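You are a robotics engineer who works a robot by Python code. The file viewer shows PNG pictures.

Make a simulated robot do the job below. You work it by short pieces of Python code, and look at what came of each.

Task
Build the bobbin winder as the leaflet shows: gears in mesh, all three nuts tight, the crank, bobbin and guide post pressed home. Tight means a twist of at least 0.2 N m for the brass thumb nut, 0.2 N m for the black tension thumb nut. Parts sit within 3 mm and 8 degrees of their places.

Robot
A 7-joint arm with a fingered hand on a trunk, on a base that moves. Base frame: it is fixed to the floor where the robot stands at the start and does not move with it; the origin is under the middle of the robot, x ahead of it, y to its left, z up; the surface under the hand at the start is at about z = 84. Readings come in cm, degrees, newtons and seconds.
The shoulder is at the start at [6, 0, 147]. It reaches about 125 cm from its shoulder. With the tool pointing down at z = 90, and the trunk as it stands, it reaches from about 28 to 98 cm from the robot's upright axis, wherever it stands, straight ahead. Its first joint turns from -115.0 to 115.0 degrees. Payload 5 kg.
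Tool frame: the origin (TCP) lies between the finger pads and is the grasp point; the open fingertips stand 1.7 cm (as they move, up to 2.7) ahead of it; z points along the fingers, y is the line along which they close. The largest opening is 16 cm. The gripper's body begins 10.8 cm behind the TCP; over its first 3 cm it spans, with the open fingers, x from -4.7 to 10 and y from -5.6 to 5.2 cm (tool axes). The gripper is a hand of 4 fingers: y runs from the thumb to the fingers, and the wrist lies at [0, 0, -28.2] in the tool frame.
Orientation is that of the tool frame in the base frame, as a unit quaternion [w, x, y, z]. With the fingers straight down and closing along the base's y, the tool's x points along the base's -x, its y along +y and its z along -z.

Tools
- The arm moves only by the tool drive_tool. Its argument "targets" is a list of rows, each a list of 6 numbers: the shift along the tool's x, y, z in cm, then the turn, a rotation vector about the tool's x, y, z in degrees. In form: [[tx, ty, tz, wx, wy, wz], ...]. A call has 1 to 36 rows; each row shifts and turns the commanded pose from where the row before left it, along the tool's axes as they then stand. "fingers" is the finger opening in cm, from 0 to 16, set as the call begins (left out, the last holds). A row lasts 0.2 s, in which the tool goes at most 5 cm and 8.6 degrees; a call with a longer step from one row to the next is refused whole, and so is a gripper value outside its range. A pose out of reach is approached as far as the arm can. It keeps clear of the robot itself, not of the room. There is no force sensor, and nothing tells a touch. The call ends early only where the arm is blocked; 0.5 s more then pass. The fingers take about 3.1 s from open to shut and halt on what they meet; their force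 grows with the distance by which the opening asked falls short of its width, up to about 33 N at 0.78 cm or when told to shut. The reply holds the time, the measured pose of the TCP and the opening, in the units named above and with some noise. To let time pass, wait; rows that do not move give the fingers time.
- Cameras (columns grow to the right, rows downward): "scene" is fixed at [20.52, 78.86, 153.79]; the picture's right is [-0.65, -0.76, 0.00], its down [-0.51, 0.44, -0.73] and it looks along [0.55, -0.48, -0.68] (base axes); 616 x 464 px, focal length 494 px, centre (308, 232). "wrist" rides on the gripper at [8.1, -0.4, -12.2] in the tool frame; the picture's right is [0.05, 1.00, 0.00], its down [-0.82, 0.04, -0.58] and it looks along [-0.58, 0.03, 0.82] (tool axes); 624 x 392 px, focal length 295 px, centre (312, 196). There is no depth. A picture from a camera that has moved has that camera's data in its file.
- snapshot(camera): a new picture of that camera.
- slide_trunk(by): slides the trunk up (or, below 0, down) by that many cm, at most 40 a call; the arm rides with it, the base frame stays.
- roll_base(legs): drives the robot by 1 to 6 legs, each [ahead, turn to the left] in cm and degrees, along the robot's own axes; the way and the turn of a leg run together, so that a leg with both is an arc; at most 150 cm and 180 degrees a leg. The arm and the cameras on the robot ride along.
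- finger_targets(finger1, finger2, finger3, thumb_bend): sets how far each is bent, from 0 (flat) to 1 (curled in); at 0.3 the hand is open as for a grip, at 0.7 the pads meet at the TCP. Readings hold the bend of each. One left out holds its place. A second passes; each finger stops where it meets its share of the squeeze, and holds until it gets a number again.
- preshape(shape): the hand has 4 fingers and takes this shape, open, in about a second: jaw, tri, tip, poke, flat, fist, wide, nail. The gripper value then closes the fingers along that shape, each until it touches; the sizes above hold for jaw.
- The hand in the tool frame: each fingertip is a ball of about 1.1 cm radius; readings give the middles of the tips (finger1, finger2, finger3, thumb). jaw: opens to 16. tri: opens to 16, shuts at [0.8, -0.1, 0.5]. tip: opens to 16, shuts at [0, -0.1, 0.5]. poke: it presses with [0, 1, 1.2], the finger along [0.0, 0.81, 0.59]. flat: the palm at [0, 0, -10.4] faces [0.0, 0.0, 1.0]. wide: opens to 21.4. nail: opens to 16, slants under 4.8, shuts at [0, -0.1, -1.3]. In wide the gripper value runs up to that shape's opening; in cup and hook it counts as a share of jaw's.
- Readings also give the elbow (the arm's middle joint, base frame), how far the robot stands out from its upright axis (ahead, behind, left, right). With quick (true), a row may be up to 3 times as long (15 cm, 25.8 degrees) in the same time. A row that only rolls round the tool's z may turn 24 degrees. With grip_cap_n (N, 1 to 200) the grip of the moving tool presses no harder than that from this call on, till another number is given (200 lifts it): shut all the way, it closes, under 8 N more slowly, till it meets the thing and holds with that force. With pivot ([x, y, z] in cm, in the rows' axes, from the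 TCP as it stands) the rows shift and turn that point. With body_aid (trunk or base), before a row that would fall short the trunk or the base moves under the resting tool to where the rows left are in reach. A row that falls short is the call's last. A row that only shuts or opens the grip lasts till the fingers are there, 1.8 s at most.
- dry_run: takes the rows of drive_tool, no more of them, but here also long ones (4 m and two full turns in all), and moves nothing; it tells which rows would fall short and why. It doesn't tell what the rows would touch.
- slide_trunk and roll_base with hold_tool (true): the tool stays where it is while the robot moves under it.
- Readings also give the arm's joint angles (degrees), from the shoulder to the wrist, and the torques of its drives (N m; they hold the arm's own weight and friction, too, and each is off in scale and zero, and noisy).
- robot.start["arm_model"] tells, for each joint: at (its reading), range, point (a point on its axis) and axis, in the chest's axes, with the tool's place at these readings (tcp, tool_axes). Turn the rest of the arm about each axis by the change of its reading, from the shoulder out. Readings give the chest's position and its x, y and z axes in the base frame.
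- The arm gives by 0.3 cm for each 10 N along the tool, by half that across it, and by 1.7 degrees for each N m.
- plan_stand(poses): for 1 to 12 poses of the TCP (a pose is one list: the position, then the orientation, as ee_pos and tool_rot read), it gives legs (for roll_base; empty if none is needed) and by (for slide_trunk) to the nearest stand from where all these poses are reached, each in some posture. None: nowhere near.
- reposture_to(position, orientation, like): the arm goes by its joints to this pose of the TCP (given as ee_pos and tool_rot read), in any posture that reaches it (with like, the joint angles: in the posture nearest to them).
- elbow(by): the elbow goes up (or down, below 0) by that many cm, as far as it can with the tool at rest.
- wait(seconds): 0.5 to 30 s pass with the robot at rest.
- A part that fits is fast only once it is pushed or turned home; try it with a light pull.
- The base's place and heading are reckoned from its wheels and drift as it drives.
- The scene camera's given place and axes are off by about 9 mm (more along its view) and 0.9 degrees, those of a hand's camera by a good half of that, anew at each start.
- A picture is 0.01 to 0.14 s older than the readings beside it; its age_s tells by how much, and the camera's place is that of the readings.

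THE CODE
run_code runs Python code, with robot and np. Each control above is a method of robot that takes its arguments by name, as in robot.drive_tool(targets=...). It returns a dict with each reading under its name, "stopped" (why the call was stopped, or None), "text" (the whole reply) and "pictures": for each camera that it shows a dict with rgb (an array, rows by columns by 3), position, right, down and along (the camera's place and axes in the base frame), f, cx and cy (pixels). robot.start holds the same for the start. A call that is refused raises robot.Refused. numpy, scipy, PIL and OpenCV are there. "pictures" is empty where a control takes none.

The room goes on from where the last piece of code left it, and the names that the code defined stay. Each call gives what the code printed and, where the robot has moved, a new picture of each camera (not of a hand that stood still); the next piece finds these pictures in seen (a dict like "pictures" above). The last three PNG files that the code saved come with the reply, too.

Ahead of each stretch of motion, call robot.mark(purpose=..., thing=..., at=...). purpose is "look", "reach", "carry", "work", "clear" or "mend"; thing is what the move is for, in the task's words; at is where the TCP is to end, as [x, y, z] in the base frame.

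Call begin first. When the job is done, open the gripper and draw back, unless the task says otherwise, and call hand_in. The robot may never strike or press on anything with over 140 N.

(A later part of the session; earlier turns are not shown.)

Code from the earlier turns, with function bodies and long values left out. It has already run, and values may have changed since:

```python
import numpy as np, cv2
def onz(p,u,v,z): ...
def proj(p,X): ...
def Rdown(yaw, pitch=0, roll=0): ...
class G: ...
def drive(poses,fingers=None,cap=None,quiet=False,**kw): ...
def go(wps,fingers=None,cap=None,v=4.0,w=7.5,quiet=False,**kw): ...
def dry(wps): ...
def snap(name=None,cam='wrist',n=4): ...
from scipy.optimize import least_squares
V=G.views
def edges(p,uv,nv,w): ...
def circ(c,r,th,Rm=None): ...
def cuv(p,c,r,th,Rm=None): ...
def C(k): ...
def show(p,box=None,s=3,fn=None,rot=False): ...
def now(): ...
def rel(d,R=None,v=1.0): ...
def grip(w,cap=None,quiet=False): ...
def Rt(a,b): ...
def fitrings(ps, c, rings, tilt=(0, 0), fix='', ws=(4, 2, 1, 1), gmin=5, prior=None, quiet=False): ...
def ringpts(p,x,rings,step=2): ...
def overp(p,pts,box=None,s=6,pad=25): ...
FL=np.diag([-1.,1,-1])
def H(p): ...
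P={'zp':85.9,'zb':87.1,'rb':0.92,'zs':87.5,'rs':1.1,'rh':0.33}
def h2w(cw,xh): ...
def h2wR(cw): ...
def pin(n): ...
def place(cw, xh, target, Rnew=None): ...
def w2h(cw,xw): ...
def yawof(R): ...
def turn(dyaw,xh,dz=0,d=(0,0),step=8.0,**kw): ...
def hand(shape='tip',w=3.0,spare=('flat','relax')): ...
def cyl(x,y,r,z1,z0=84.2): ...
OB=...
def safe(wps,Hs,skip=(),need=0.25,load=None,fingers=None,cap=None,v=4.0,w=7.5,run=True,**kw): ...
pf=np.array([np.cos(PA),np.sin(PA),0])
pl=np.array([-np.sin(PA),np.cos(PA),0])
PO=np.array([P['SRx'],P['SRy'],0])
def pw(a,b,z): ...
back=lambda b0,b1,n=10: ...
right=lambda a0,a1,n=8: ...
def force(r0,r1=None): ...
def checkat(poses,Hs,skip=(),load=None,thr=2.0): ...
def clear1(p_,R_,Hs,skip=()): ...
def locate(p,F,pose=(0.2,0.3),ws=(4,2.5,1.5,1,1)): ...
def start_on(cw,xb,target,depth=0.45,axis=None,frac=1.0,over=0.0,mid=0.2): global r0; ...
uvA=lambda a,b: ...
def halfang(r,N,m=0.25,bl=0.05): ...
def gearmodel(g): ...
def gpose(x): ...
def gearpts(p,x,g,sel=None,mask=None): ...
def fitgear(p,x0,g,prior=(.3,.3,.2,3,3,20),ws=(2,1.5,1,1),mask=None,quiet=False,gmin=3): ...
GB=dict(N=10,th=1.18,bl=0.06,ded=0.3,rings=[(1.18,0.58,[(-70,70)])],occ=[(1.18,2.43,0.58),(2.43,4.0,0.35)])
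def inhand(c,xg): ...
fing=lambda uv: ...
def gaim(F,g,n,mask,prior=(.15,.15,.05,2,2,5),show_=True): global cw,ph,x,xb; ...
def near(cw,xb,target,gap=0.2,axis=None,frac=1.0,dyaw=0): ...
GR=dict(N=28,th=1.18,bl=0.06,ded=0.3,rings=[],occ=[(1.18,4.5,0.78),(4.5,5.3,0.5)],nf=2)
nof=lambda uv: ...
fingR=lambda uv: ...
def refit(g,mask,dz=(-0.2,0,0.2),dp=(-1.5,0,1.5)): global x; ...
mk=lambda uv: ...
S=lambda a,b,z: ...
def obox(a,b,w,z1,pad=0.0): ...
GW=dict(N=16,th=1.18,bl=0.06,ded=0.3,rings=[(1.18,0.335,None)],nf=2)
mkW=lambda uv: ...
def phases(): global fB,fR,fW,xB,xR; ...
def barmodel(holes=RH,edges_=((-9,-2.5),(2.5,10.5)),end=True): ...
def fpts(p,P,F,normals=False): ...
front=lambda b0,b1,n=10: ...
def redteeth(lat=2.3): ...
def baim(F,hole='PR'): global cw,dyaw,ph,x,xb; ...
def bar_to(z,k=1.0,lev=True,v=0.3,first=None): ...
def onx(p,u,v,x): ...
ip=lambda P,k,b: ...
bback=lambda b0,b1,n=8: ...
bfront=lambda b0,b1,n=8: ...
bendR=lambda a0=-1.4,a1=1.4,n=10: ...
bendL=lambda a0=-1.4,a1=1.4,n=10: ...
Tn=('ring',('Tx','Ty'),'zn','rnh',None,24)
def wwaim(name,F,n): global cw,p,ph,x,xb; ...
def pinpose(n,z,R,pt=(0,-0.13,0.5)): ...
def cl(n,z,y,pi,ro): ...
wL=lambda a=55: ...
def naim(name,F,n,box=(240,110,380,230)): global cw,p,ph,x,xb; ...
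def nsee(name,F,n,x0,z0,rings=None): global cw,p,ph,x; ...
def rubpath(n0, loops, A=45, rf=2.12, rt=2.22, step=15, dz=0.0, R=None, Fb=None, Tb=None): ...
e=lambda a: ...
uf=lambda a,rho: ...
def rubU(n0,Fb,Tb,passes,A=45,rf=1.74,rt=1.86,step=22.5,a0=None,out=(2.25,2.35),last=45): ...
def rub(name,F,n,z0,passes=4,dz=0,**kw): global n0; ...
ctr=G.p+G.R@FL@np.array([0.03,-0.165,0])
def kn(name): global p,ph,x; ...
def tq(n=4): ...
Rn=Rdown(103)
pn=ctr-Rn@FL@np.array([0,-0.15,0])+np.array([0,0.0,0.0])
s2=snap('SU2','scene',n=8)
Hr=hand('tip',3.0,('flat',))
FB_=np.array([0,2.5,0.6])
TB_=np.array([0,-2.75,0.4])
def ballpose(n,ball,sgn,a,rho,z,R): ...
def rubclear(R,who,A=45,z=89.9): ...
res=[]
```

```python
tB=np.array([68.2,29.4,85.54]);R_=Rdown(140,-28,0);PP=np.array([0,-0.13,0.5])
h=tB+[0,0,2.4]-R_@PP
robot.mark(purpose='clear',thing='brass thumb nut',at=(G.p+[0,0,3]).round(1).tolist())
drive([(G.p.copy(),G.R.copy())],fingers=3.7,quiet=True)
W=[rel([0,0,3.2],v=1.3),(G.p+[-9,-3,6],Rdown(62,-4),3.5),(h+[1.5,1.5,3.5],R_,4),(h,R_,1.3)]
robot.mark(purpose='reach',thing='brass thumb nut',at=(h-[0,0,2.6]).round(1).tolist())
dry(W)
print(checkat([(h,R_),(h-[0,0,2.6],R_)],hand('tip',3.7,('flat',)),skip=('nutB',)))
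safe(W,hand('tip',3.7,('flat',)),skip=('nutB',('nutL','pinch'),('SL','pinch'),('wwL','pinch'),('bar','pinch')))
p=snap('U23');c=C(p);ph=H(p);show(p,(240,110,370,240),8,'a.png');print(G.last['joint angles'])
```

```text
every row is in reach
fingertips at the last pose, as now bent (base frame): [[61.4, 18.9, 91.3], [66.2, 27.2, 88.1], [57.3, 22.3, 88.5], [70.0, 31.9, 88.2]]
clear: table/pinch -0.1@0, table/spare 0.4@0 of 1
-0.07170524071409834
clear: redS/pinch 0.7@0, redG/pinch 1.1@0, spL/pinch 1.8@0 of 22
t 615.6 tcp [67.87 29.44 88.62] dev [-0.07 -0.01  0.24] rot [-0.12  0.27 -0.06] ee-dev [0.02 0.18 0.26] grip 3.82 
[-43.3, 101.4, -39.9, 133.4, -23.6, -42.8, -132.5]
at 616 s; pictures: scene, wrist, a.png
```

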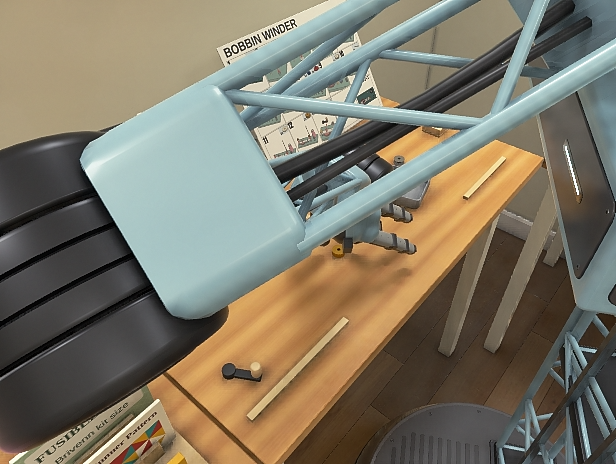

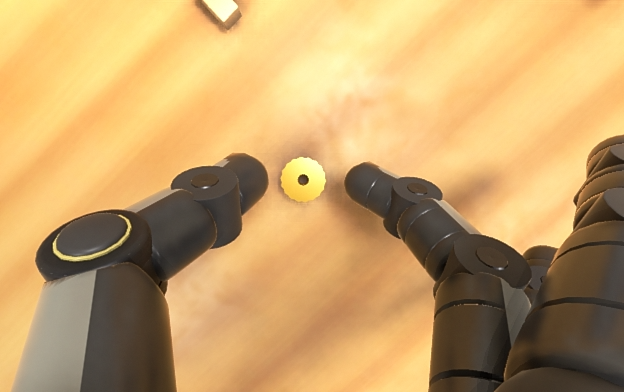

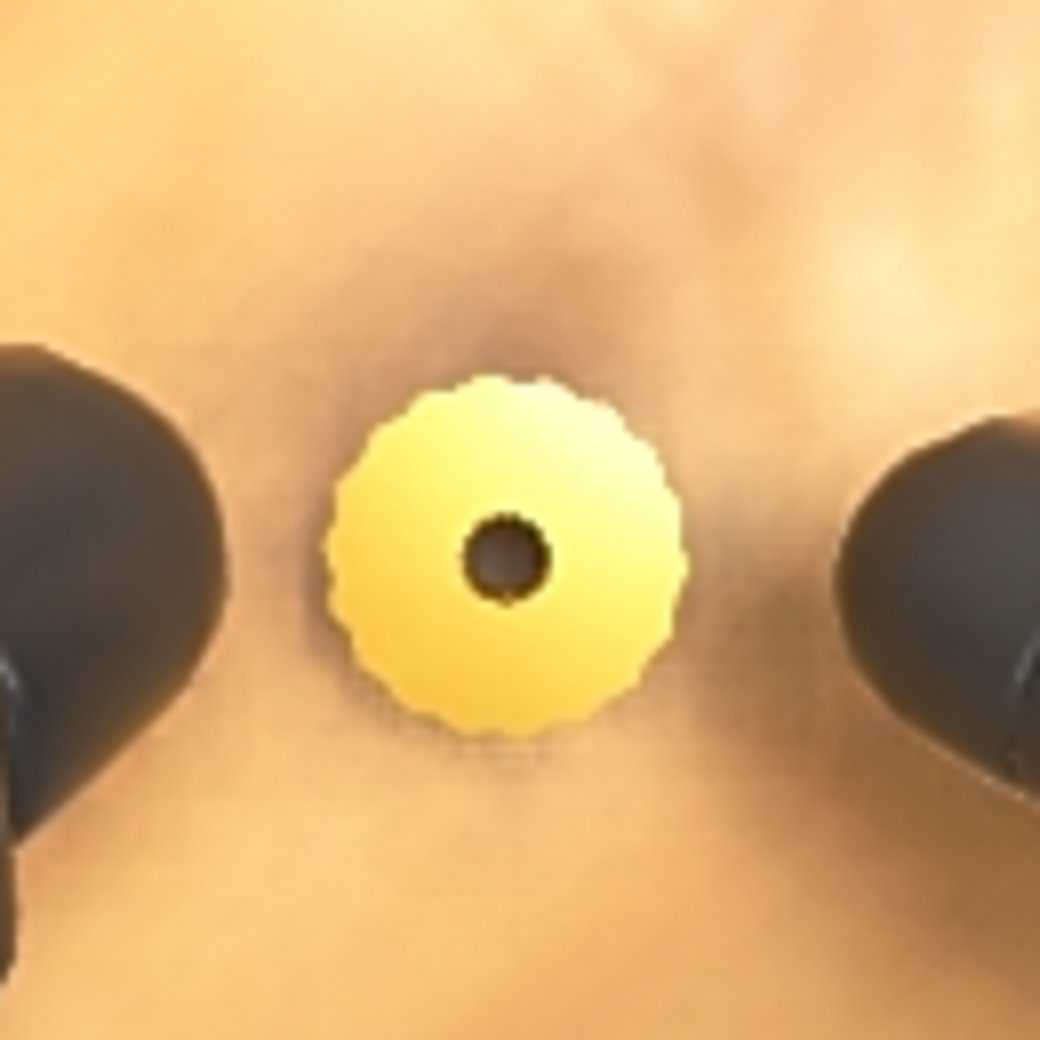

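```python
print(G.last['elbow'],G.last['chest position'],G.last['robot x, y, heading'],G.last["joints allow a turn about the tool's z of"])
NT=[(0,0.325,None),(0,1.295,None)]
x0=onz(c,303.4,180,85.54);y=fitrings(c,x0,NT,fix='ab',ws=(2,1,1));y=fitrings(c,x0,NT,fix='abz',ws=(2,1,1));tB=y[:3]
r0=G.last
pn,Rn=place(c,FL@PP,tB-[0,0,0.2],G.R);print(pn)
go([(pn+[0,0,1.0],Rn,1.3),(pn,Rn,0.45)]);print(force(r0))
p=snap('U24');c=C(p);y=fitrings(c,tB,NT,fix='ab',ws=(3,2,1,1));print('nut top from pinch (level frame)',(Rdown(140)@FL).T@(y[:3]-h2w(c,FL@PP)),G.last['fingertips'])
overp(c,ringpts(c,y,NT,1),s=10,pad=24).save('a.png')
```

```text
[41.7, 75.57, 135.15] [24.57, 25.34, 148.38] [24.69, 25.3, 35.5] [360.0, 0.0]
c [68.067, 29.496, 85.64] tilt [0.0, 0.0] med 0.21 n 108
c [68.06, 29.499, 85.54] tilt [0.0, 0.0] med 0.19 n 108
[67.87 29.56 85.55]
t 616.8 tcp [67.75 29.87 85.87] dev [-0.12  0.3   0.33] rot [-0.07  0.06 -0.22] ee-dev [-0.    0.34  0.44] grip 3.82 
[-2.8  0.4 -4.6]
c [68.113, 29.616, 85.477] tilt [0.0, 0.0] med 0.21 n 108
nut top from pinch (level frame) [-0.2   0.09  0.04] [[3.02, 12.39, -1.41], [-0.06, 2.89, 0.58], [-2.95, 12.5, -1.51], [-0.02, -3.07, 0.41]]
at 617 s; pictures: scene, wrist, a.png
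```

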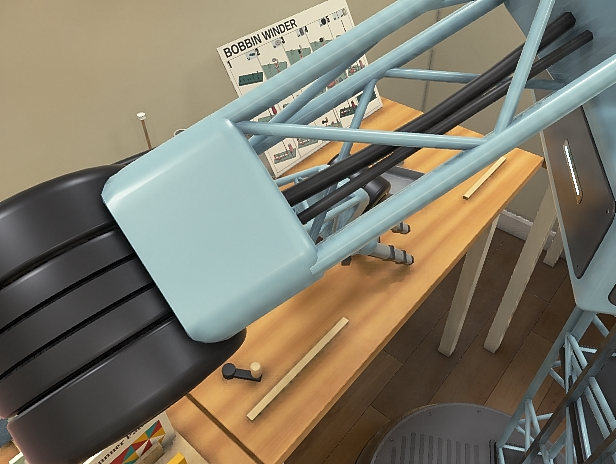

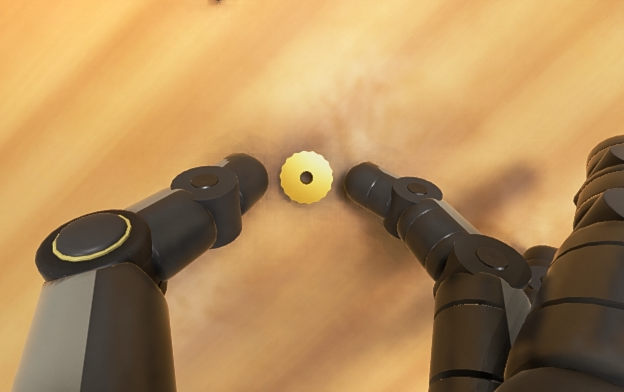

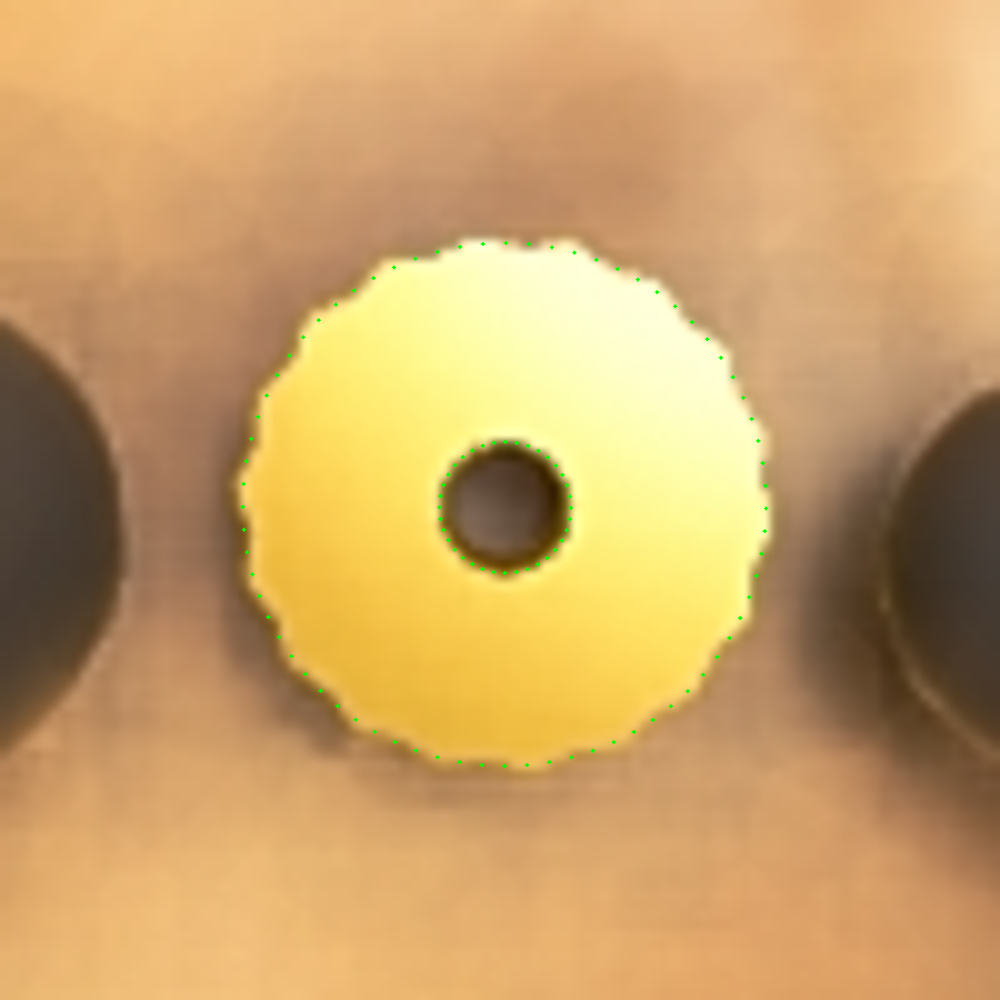

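```python
am=robot.start['arm_model'];print([j['range'] for j in am['joints']] if isinstance(am,dict) and 'joints' in am else am)
d=Rdown(140)@FL@np.array([-0.17,0.04,-0.1]);go([rel(d,v=np.linalg.norm(d)/2.9)])
p=snap('U25');c=C(p);y=fitrings(c,y[:3],NT,fix='ab',ws=(4,2,1,1));o=(Rdown(140)@FL).T@(y[:3]-h2w(c,FL@PP));print(o)
if abs(o[0])<0.13:
    r=grip(0,12);p=snap('U26');c=C(p);NTh=[(0,0.325,None),(0,1.295,[(0,359)])]
    show(p,(255,130,355,230),10,'a.png')
```

```text
{'at': [26.89, 43.48, 4.53, 119.31, -10.38, 17.56, -103.69], 'range': [[-112.0, 112.0], [-18.0, 155.0], [-147.0, 147.0], [2.0, 147.0], [-164.0, 164.0], [-115.0, 115.0], [-172.0, 172.0]], 'point': [[6.2, -0.2, -10.0], [6.22, -0.22, 0.0], [15.43, -4.89, 10.84], [39.85, -16.92, 33.18], [47.9, -19.66, 20.39], [57.04, -21.86, -9.51], [57.03, -21.85, -16.51]], 'axis': [[-0.0016, 0.0016, -1.0], [0.4523, 0.8918, 0.0007], [0.6148, -0.3124, 0.7242], [0.3999, 0.9149, 0.0552], [0.2917, -0.07, -0.9539], [0.2368, 0.9716, 0.0011], [-0.0016, 0.0016, -1.0]], 'slides': [False, False, False, False, False, False, False], 'tcp': [57.0, -21.81, -37.68], 'tool_axes': [[-1.0, 0.0001, 0.0016], [0.0001, 1.0, 0.0016], [-0.0016, 0.0016, -1.0]]}
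t 618.3 tcp [67.9  29.57 85.93] dev [-0.07  0.15  0.49] rot [ 0.33 -0.16  0.03] ee-dev [-0.17  0.25  0.54] grip 3.84 
c [68.196, 29.567, 85.578] tilt [0.0, 0.0] med 0.17 n 108
[ 0.01 -0.05  0.09]
t 619.8 tcp [67.82 29.65 86.03] dev [-0.16  0.22  0.59] rot [ 0.32 -0.28 -0.21] ee-dev [-0.07  0.21  0.61] grip 2.14 
tips [0.03, 1.57, 0.49] [0.0, -2.68, 0.44]
at 620 s; pictures: scene, wrist, a.png
```

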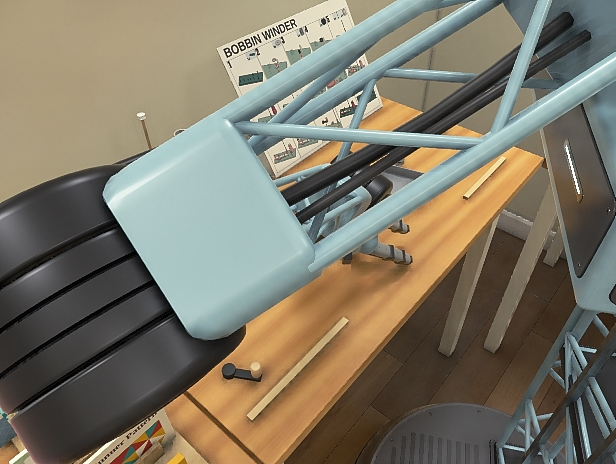

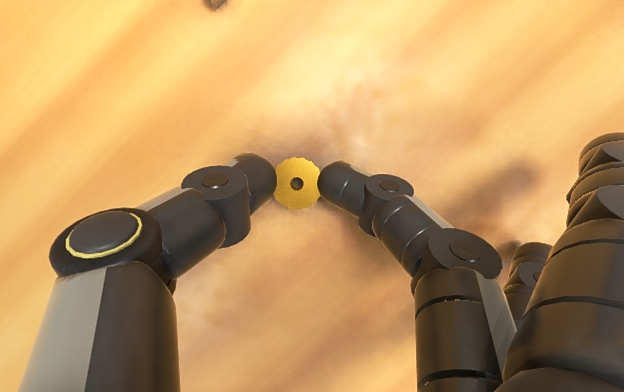

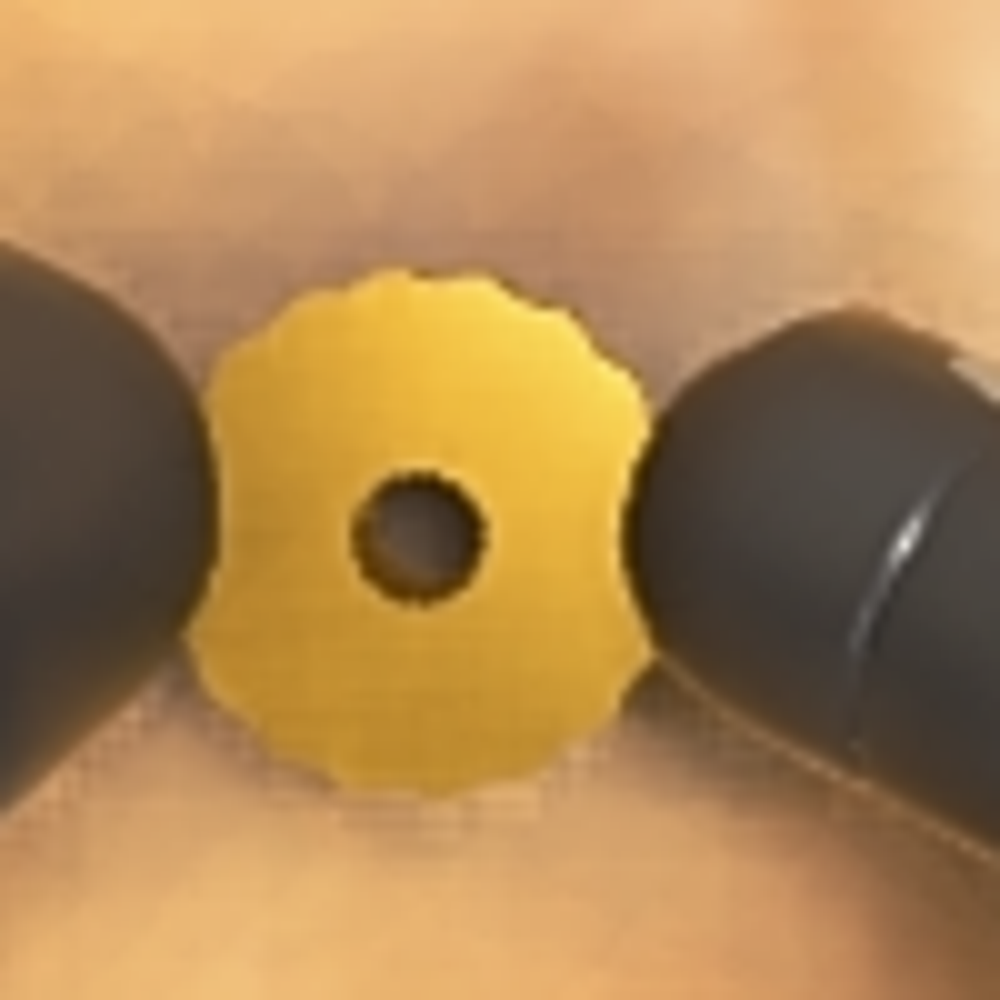

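```python
OB.pop('nutB',None);robot.mark(purpose='carry',thing='brass thumb nut',at=[101.6,42.5,92.5])
r=go([rel([0.1,0.05,2.6],v=0.9)]);print(r['fingertips'])
p=snap('U27');c=C(p);ph=H(p)
NTh=[(0,0.325,None),(0,1.295,None)]
def nutfit(p,x0,t0,prior=(.3,.3,.15,6,6),hole=True):
    ph=H(p);x=np.r_[x0,t0].astype(float)
    for w in (4,2,1,1):
        E=[];Rm=Rt(*x[3:])
        for dz,r_,ths in [(0,0.325,np.arange(0,360,10)),(0,1.295,np.r_[-55:56:5,125:236:5])]+([(-1.4,0.325,np.arange(0,360,15))] if hole and w<=2 else []):
            th=np.radians(ths);uv,n=cuv(ph,x[:3]+Rm[:,2]*dz,r_,th,Rm);ed,g=edges(ph,uv,n,w);ok=g>3;E.append((dz,r_,th[ok],ed[ok],n[ok]))
        def f(z):
            Rm=Rt(*z[3:]);return np.concatenate([np.sum((proj(ph,circ(z[:3]+Rm[:,2]*dz,r_,th,Rm))-ed)*n,1) for dz,r_,th,ed,n in E]+[(z-np.r_[x0,t0])/np.array(prior)*0.3])
        s=least_squares(f,x,loss='cauchy',f_scale=0.3 if w<=2 else 1);x=s.x
    print('nut',x.round(2),'med %.2f'%np.median(np.abs(s.fun)));return x
x=nutfit(p,w2h(c,onz(c,297,184,h2w(c,FL@PP)[2]+0.15)),(0,-28),hole=False)
print('axis',h2wR(c)@Rt(*x[3:])[:,2],(h2wR(c).T@[0,0,1]))
th=np.radians(np.arange(0,360,12));Rm=Rt(*x[3:])
overp(ph,np.r_[circ(x[:3],1.295,th,Rm),circ(x[:3],.325,th,Rm),circ(x[:3]-1.4*Rm[:,2],.325,th,Rm)],s=14,pad=10).save('a.png')
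```

```text
t 621.1 tcp [68.01 29.8  88.19] dev [-0.07  0.33  0.14] rot [-0.07  0.22 -0.14] ee-dev [0.02 0.36 0.12] grip 2.02 
[[2.92, 9.72, 0.34], [-0.02, 1.67, 0.6], [-2.93, 9.69, 0.32], [-0.06, -2.62, 0.36]]
nut [  0.08  -0.43  -0.4    4.76 -24.92] med 0.19
axis [0.02 0.1  1.  ] [-0.47  0.    0.88]
at 621 s; pictures: scene, wrist, a.png
```

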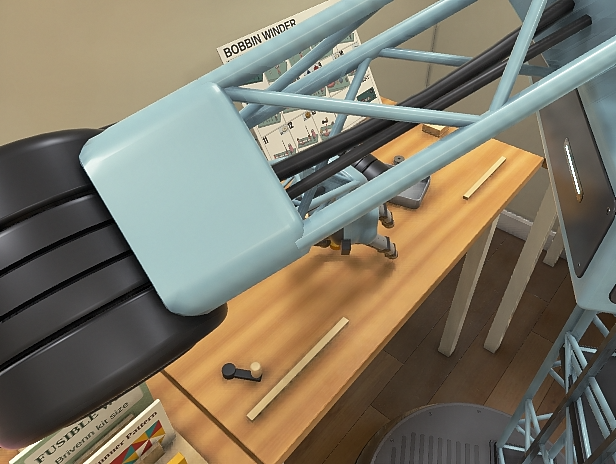

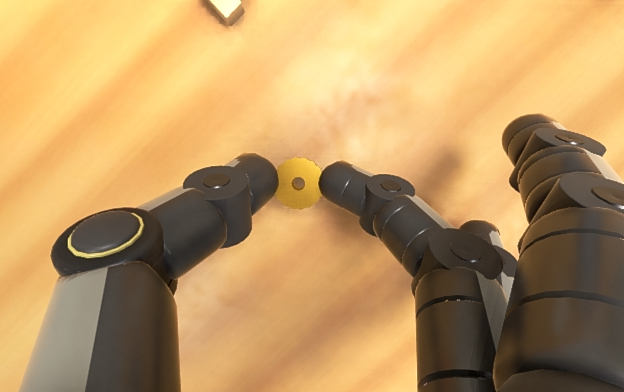

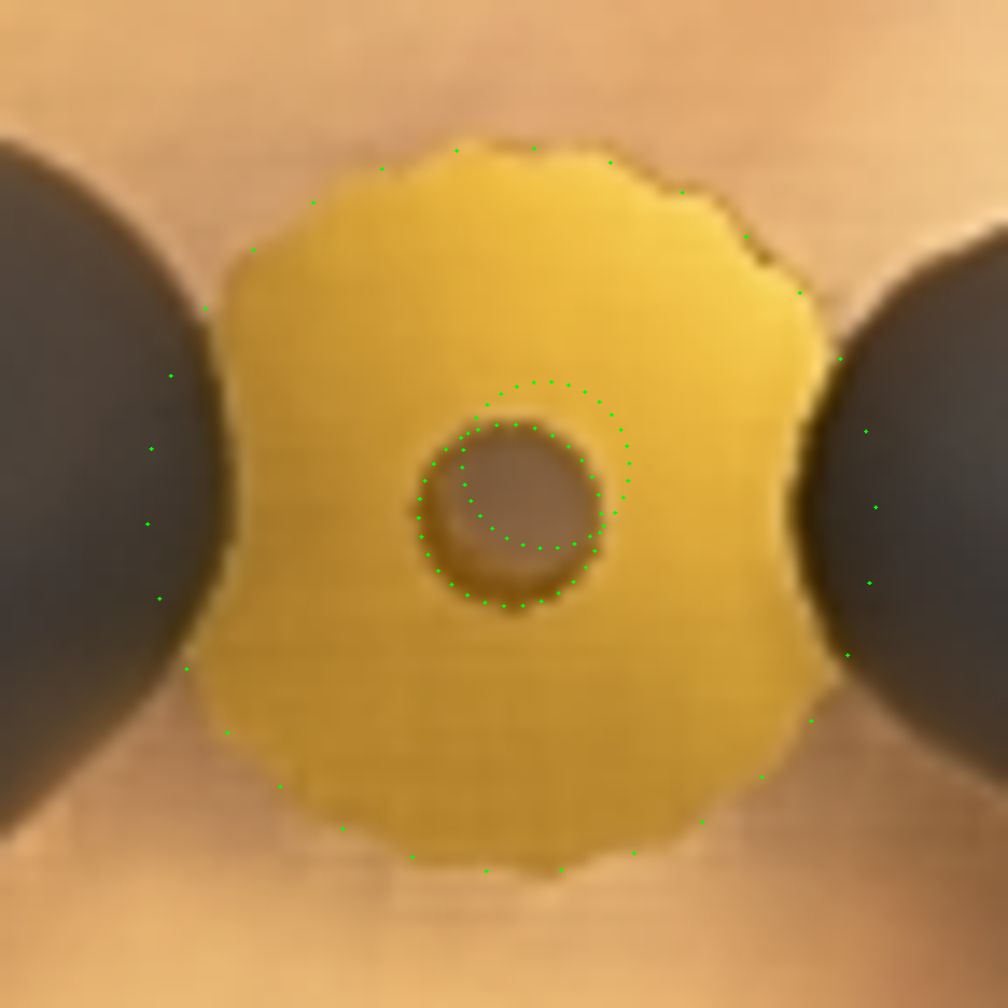

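```python
x=nutfit(p,x[:3],(2,-27.5),prior=(.3,.3,.15,3,3));xb=x[:3]-1.4*Rt(*x[3:])[:,2];print('axis',h2wR(c)@Rt(*x[3:])[:,2])
R_=Rdown(138,-28,-2);print(R_@FL@Rt(*x[3:])[:,2])
h=pin('SR')+[0,0,0.7]-R_@FL@xb-np.array([0.0,0.05,0.05])
Ht=hand('tip',2.4);ld=[tuple(FL@(x[:3]-0.6*Rt(*x[3:])[:,2]))+(1.3,)]
W=[(G.p+[6,3,5.5],R_,3),(h+[-5,0.5,2.6],R_,4),(h+[0,0,0.8],R_,1.8),(h,R_,1.0)]
dry(W);print(checkat([(h,R_),(h-[0,0,1.7],R_)],Ht,skip=('SR',('wwR','pinch'))))
robot.mark(purpose='carry',thing='brass thumb nut',at=h.round(1).tolist())
safe(W,Ht,skip=('table','SR'),load=ld,need=0.5)
p=snap('U28');show(p,(100,0,520,330),4,'a.png');print(G.last['joint angles'],G.last['elbow'])
```

```text
nut [  0.13  -0.43  -0.49  -0.44 -31.51] med 0.25
axis [ 0.05 -0.04  1.  ]
[ 0.02 -0.07  1.  ]
every row is in reach
fingertips at the last pose, as now bent (base frame): [[97.3, 32.7, 93.5], [100.8, 40.5, 92.0], [93.4, 36.2, 90.7], [103.5, 43.7, 92.3]]
clear: bar/pinch 0.8@0, blueS/pinch 1.5@0, spR/pinch 1.6@0 of 1
0.7875513536705003
clear: wwR/load 1.4@14, bar/load 1.7@14 of 15
t 624.8 tcp [101.57  41.59  92.54] dev [-0.05 -0.2  -0.04] rot [-0.24  0.31 -0.24] ee-dev [-0.    0.01  0.16] grip 0.0 
[4.9, 71.4, -15.1, 93.9, -73.2, 11.7, -129.6] [72.0, 52.37, 159.43]
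at 625 s; pictures: scene, wrist, a.png
```

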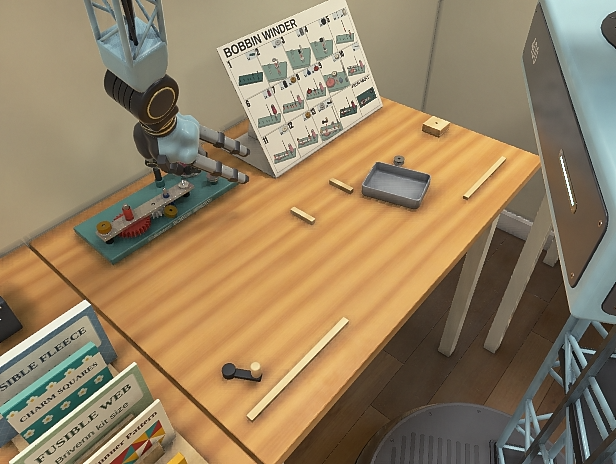

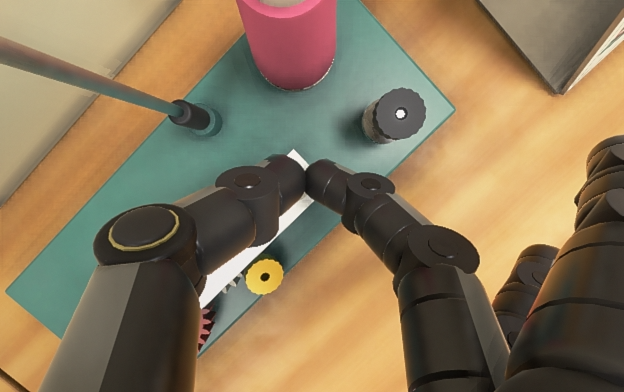

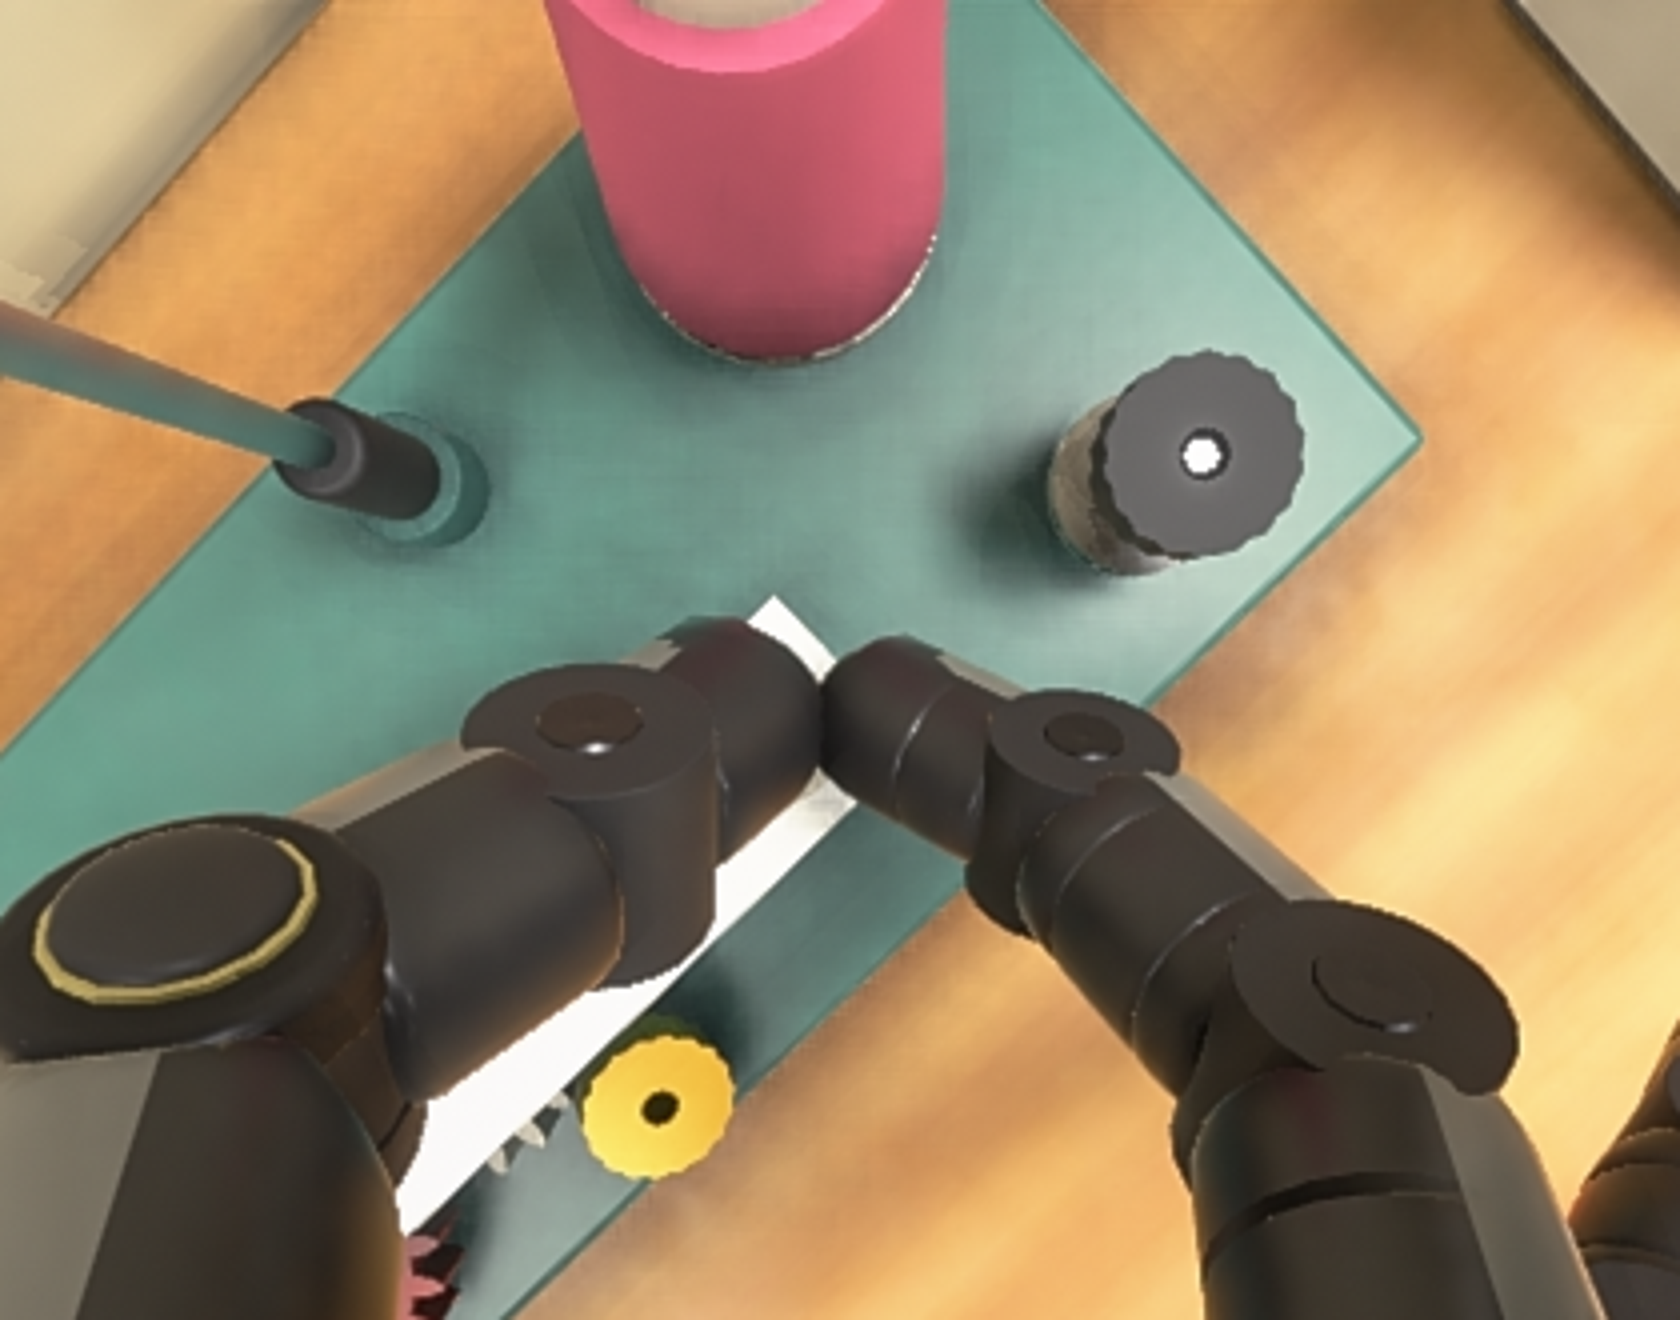

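```python
FSR2=[Tn,('ring',('Tx','Ty'),'zn',1.295,None,36),front(-11,-3,10),front(2.5,4,3),front(7.5,12,6),right(-4,5,10),back(-3,1.5,6),back(4,12,8),bendR(0.3,1.5,5),bfront(1.5,11,10),bback(-1.4,-1.0,2)]
cw=locate(p,FSR2);print('pdev',h2w(cw,[0,0,0])-G.p)
x0=onz(cw,264.8,277,87.31);y=fitrings(cw,x0,NT,fix='ab',ws=(2,1,1));y2=fitrings(cw,x0,NT,prior=(.3,.3,.3,10,10),ws=(2,1,1));y=fitrings(cw,x0,NT,fix='abz',ws=(2,1,1))
nb=y[:3].copy();print('a,b',(nb-PO)@pf,(nb-PO)@pl)
overp(cw,np.r_[fpts(cw,P,FSR2),ringpts(cw,y,NT)],box=(100,0,520,370),s=4).save('a.png')
s=snap('SU3','scene',n=8);show(s,(130,175,210,240),14,'b.png');print(proj(C(s),nb))
```

```text
view [-0.09, -0.085, 0.075, -0.189, -0.218, -0.063] sd [0.02, 0.02, 0.01, 0.05, 0.07, 0.04]
pdev [-0.08 -0.33  0.02]
c [98.028, 48.101, 86.969] tilt [0.0, 0.0] med 0.87 n 108
c [98.132, 47.868, 87.545] tilt [13.5, -18.6] med 0.23 n 113
c [98.114, 47.966, 87.31] tilt [0.0, 0.0] med 0.89 n 108
a,b -3.1694359830989876 6.1309772158796765
[171.19 210.65]
at 625 s; pictures: a.png, b.png
```

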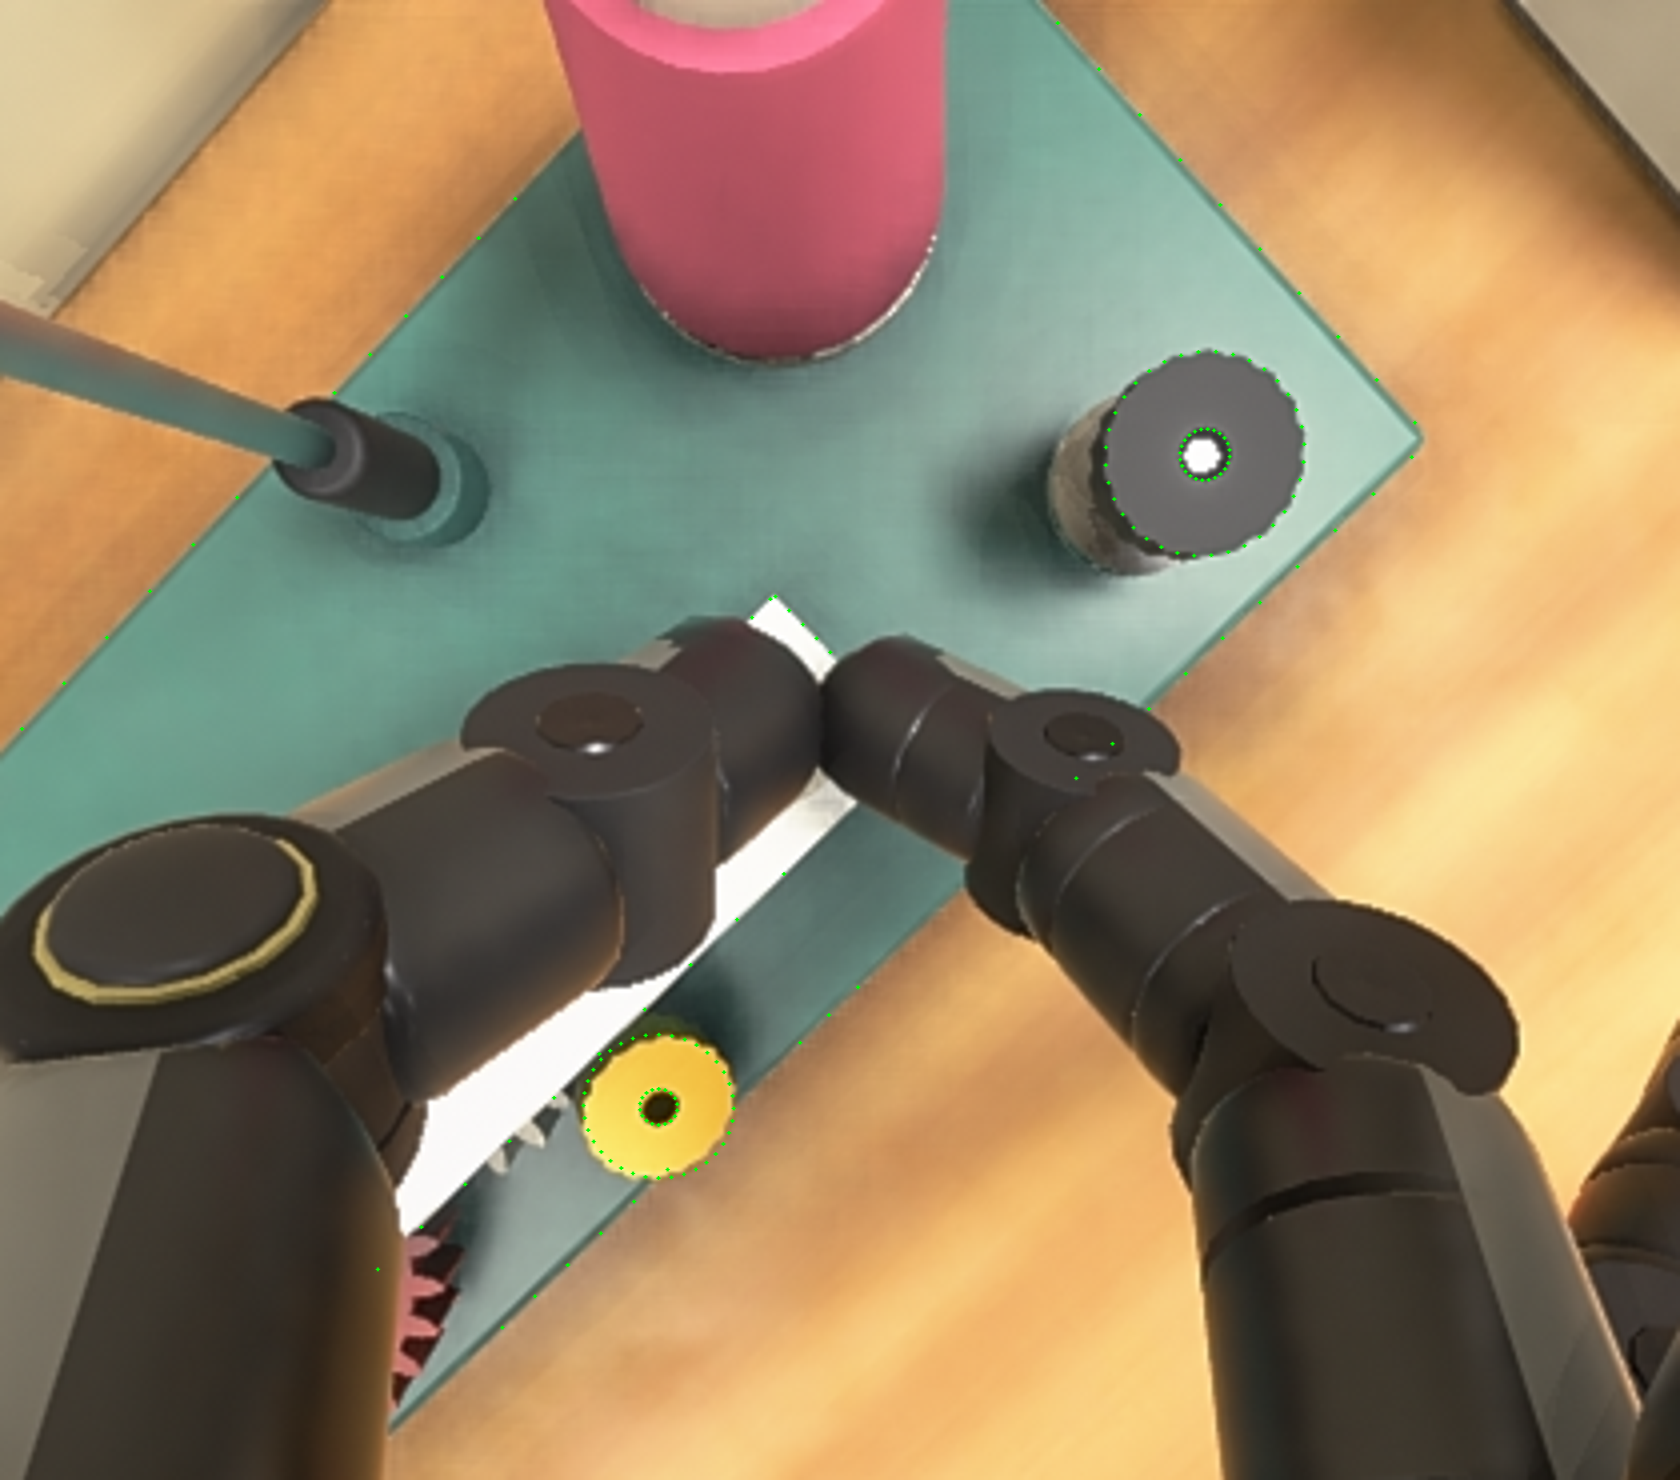

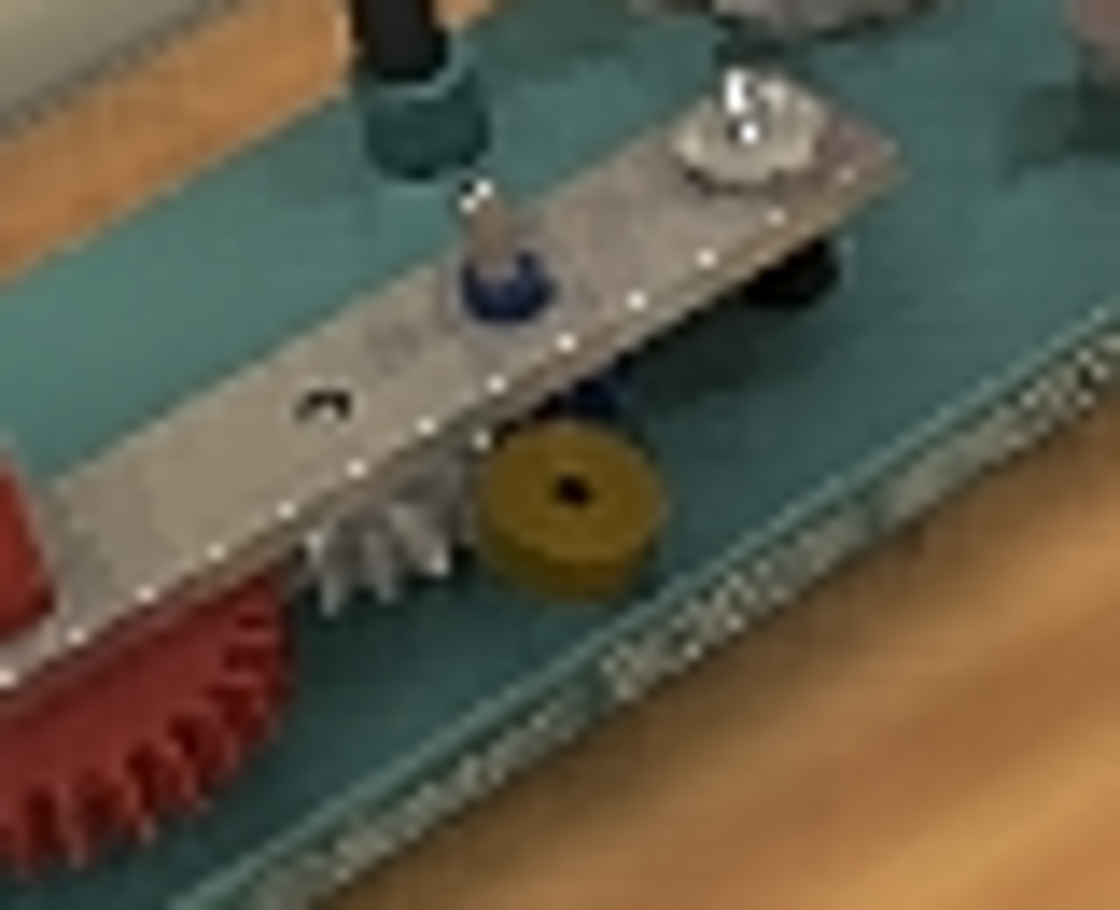

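```python
print({k:v for k,v in GW.items() if k not in('M','rings','occ')},{k:v for k,v in GB.items() if k not in('M','rings','occ')},{k:v for k,v in GR.items() if k not in('M','rings','occ')})
y=fitrings(cw,y2[:3],NT,tilt=y2[3:],ws=(2,1,1));ax=Rt(*y[3:])[:,2];print(ax,np.degrees(np.arccos(ax[2])),np.degrees(np.arctan2(ax[1],ax[0])))
cs=C(s);th=np.radians(np.arange(0,360,15));Rm=Rt(*y[3:])
overp(cs,np.r_[circ(y[:3],1.295,th,Rm),circ(y[:3]-0.95*ax,1.295,th,Rm),circ(pin('SR')*[1,1,0]+[0,0,88.8],1.1,th)],box=(155,175,200,225),s=18).save('b.png')
overp(cw,np.r_[circ(y[:3],1.295,th,Rm),circ(y[:3]-0.95*ax,1.295,th,Rm)],box=(215,240,305,310),s=14).save('a.png')
kc=y[:3]-0.475*ax;print('knurl centre',kc,(kc-PO)@pf,(kc-PO)@pl)
for n in ('bar','whiteG','blueG','blueH','blueS','redG'):
    print(n,OB[n](np.array([kc,pw(-3,8,87.2),pw(-3,3,89)])))
```

```text
{'N': 16, 'th': 1.18, 'bl': 0.06, 'ded': 0.3, 'nf': 2} {'N': 10, 'th': 1.18, 'bl': 0.06, 'ded': 0.3} {'N': 28, 'th': 1.18, 'bl': 0.06, 'ded': 0.3, 'nf': 2}
c [98.137, 47.859, 87.568] tilt [13.5, -18.8] med 0.23 n 108
[-0.32 -0.23  0.92] 23.158821187797546 -144.2157370860448
knurl centre [98.29 47.97 87.13] -2.9955261095051173 6.114138866980484
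bar [1.37 1.37 1.46]
whiteG [1.26 0.73 3.78]
blueG [1.82 2.98 2.32]
blueH [2.74 3.9  2.84]
blueS [2.96 4.12 3.06]
redG [4.24 2.53 7.31]
at 625 s; pictures: b.png, a.png
```

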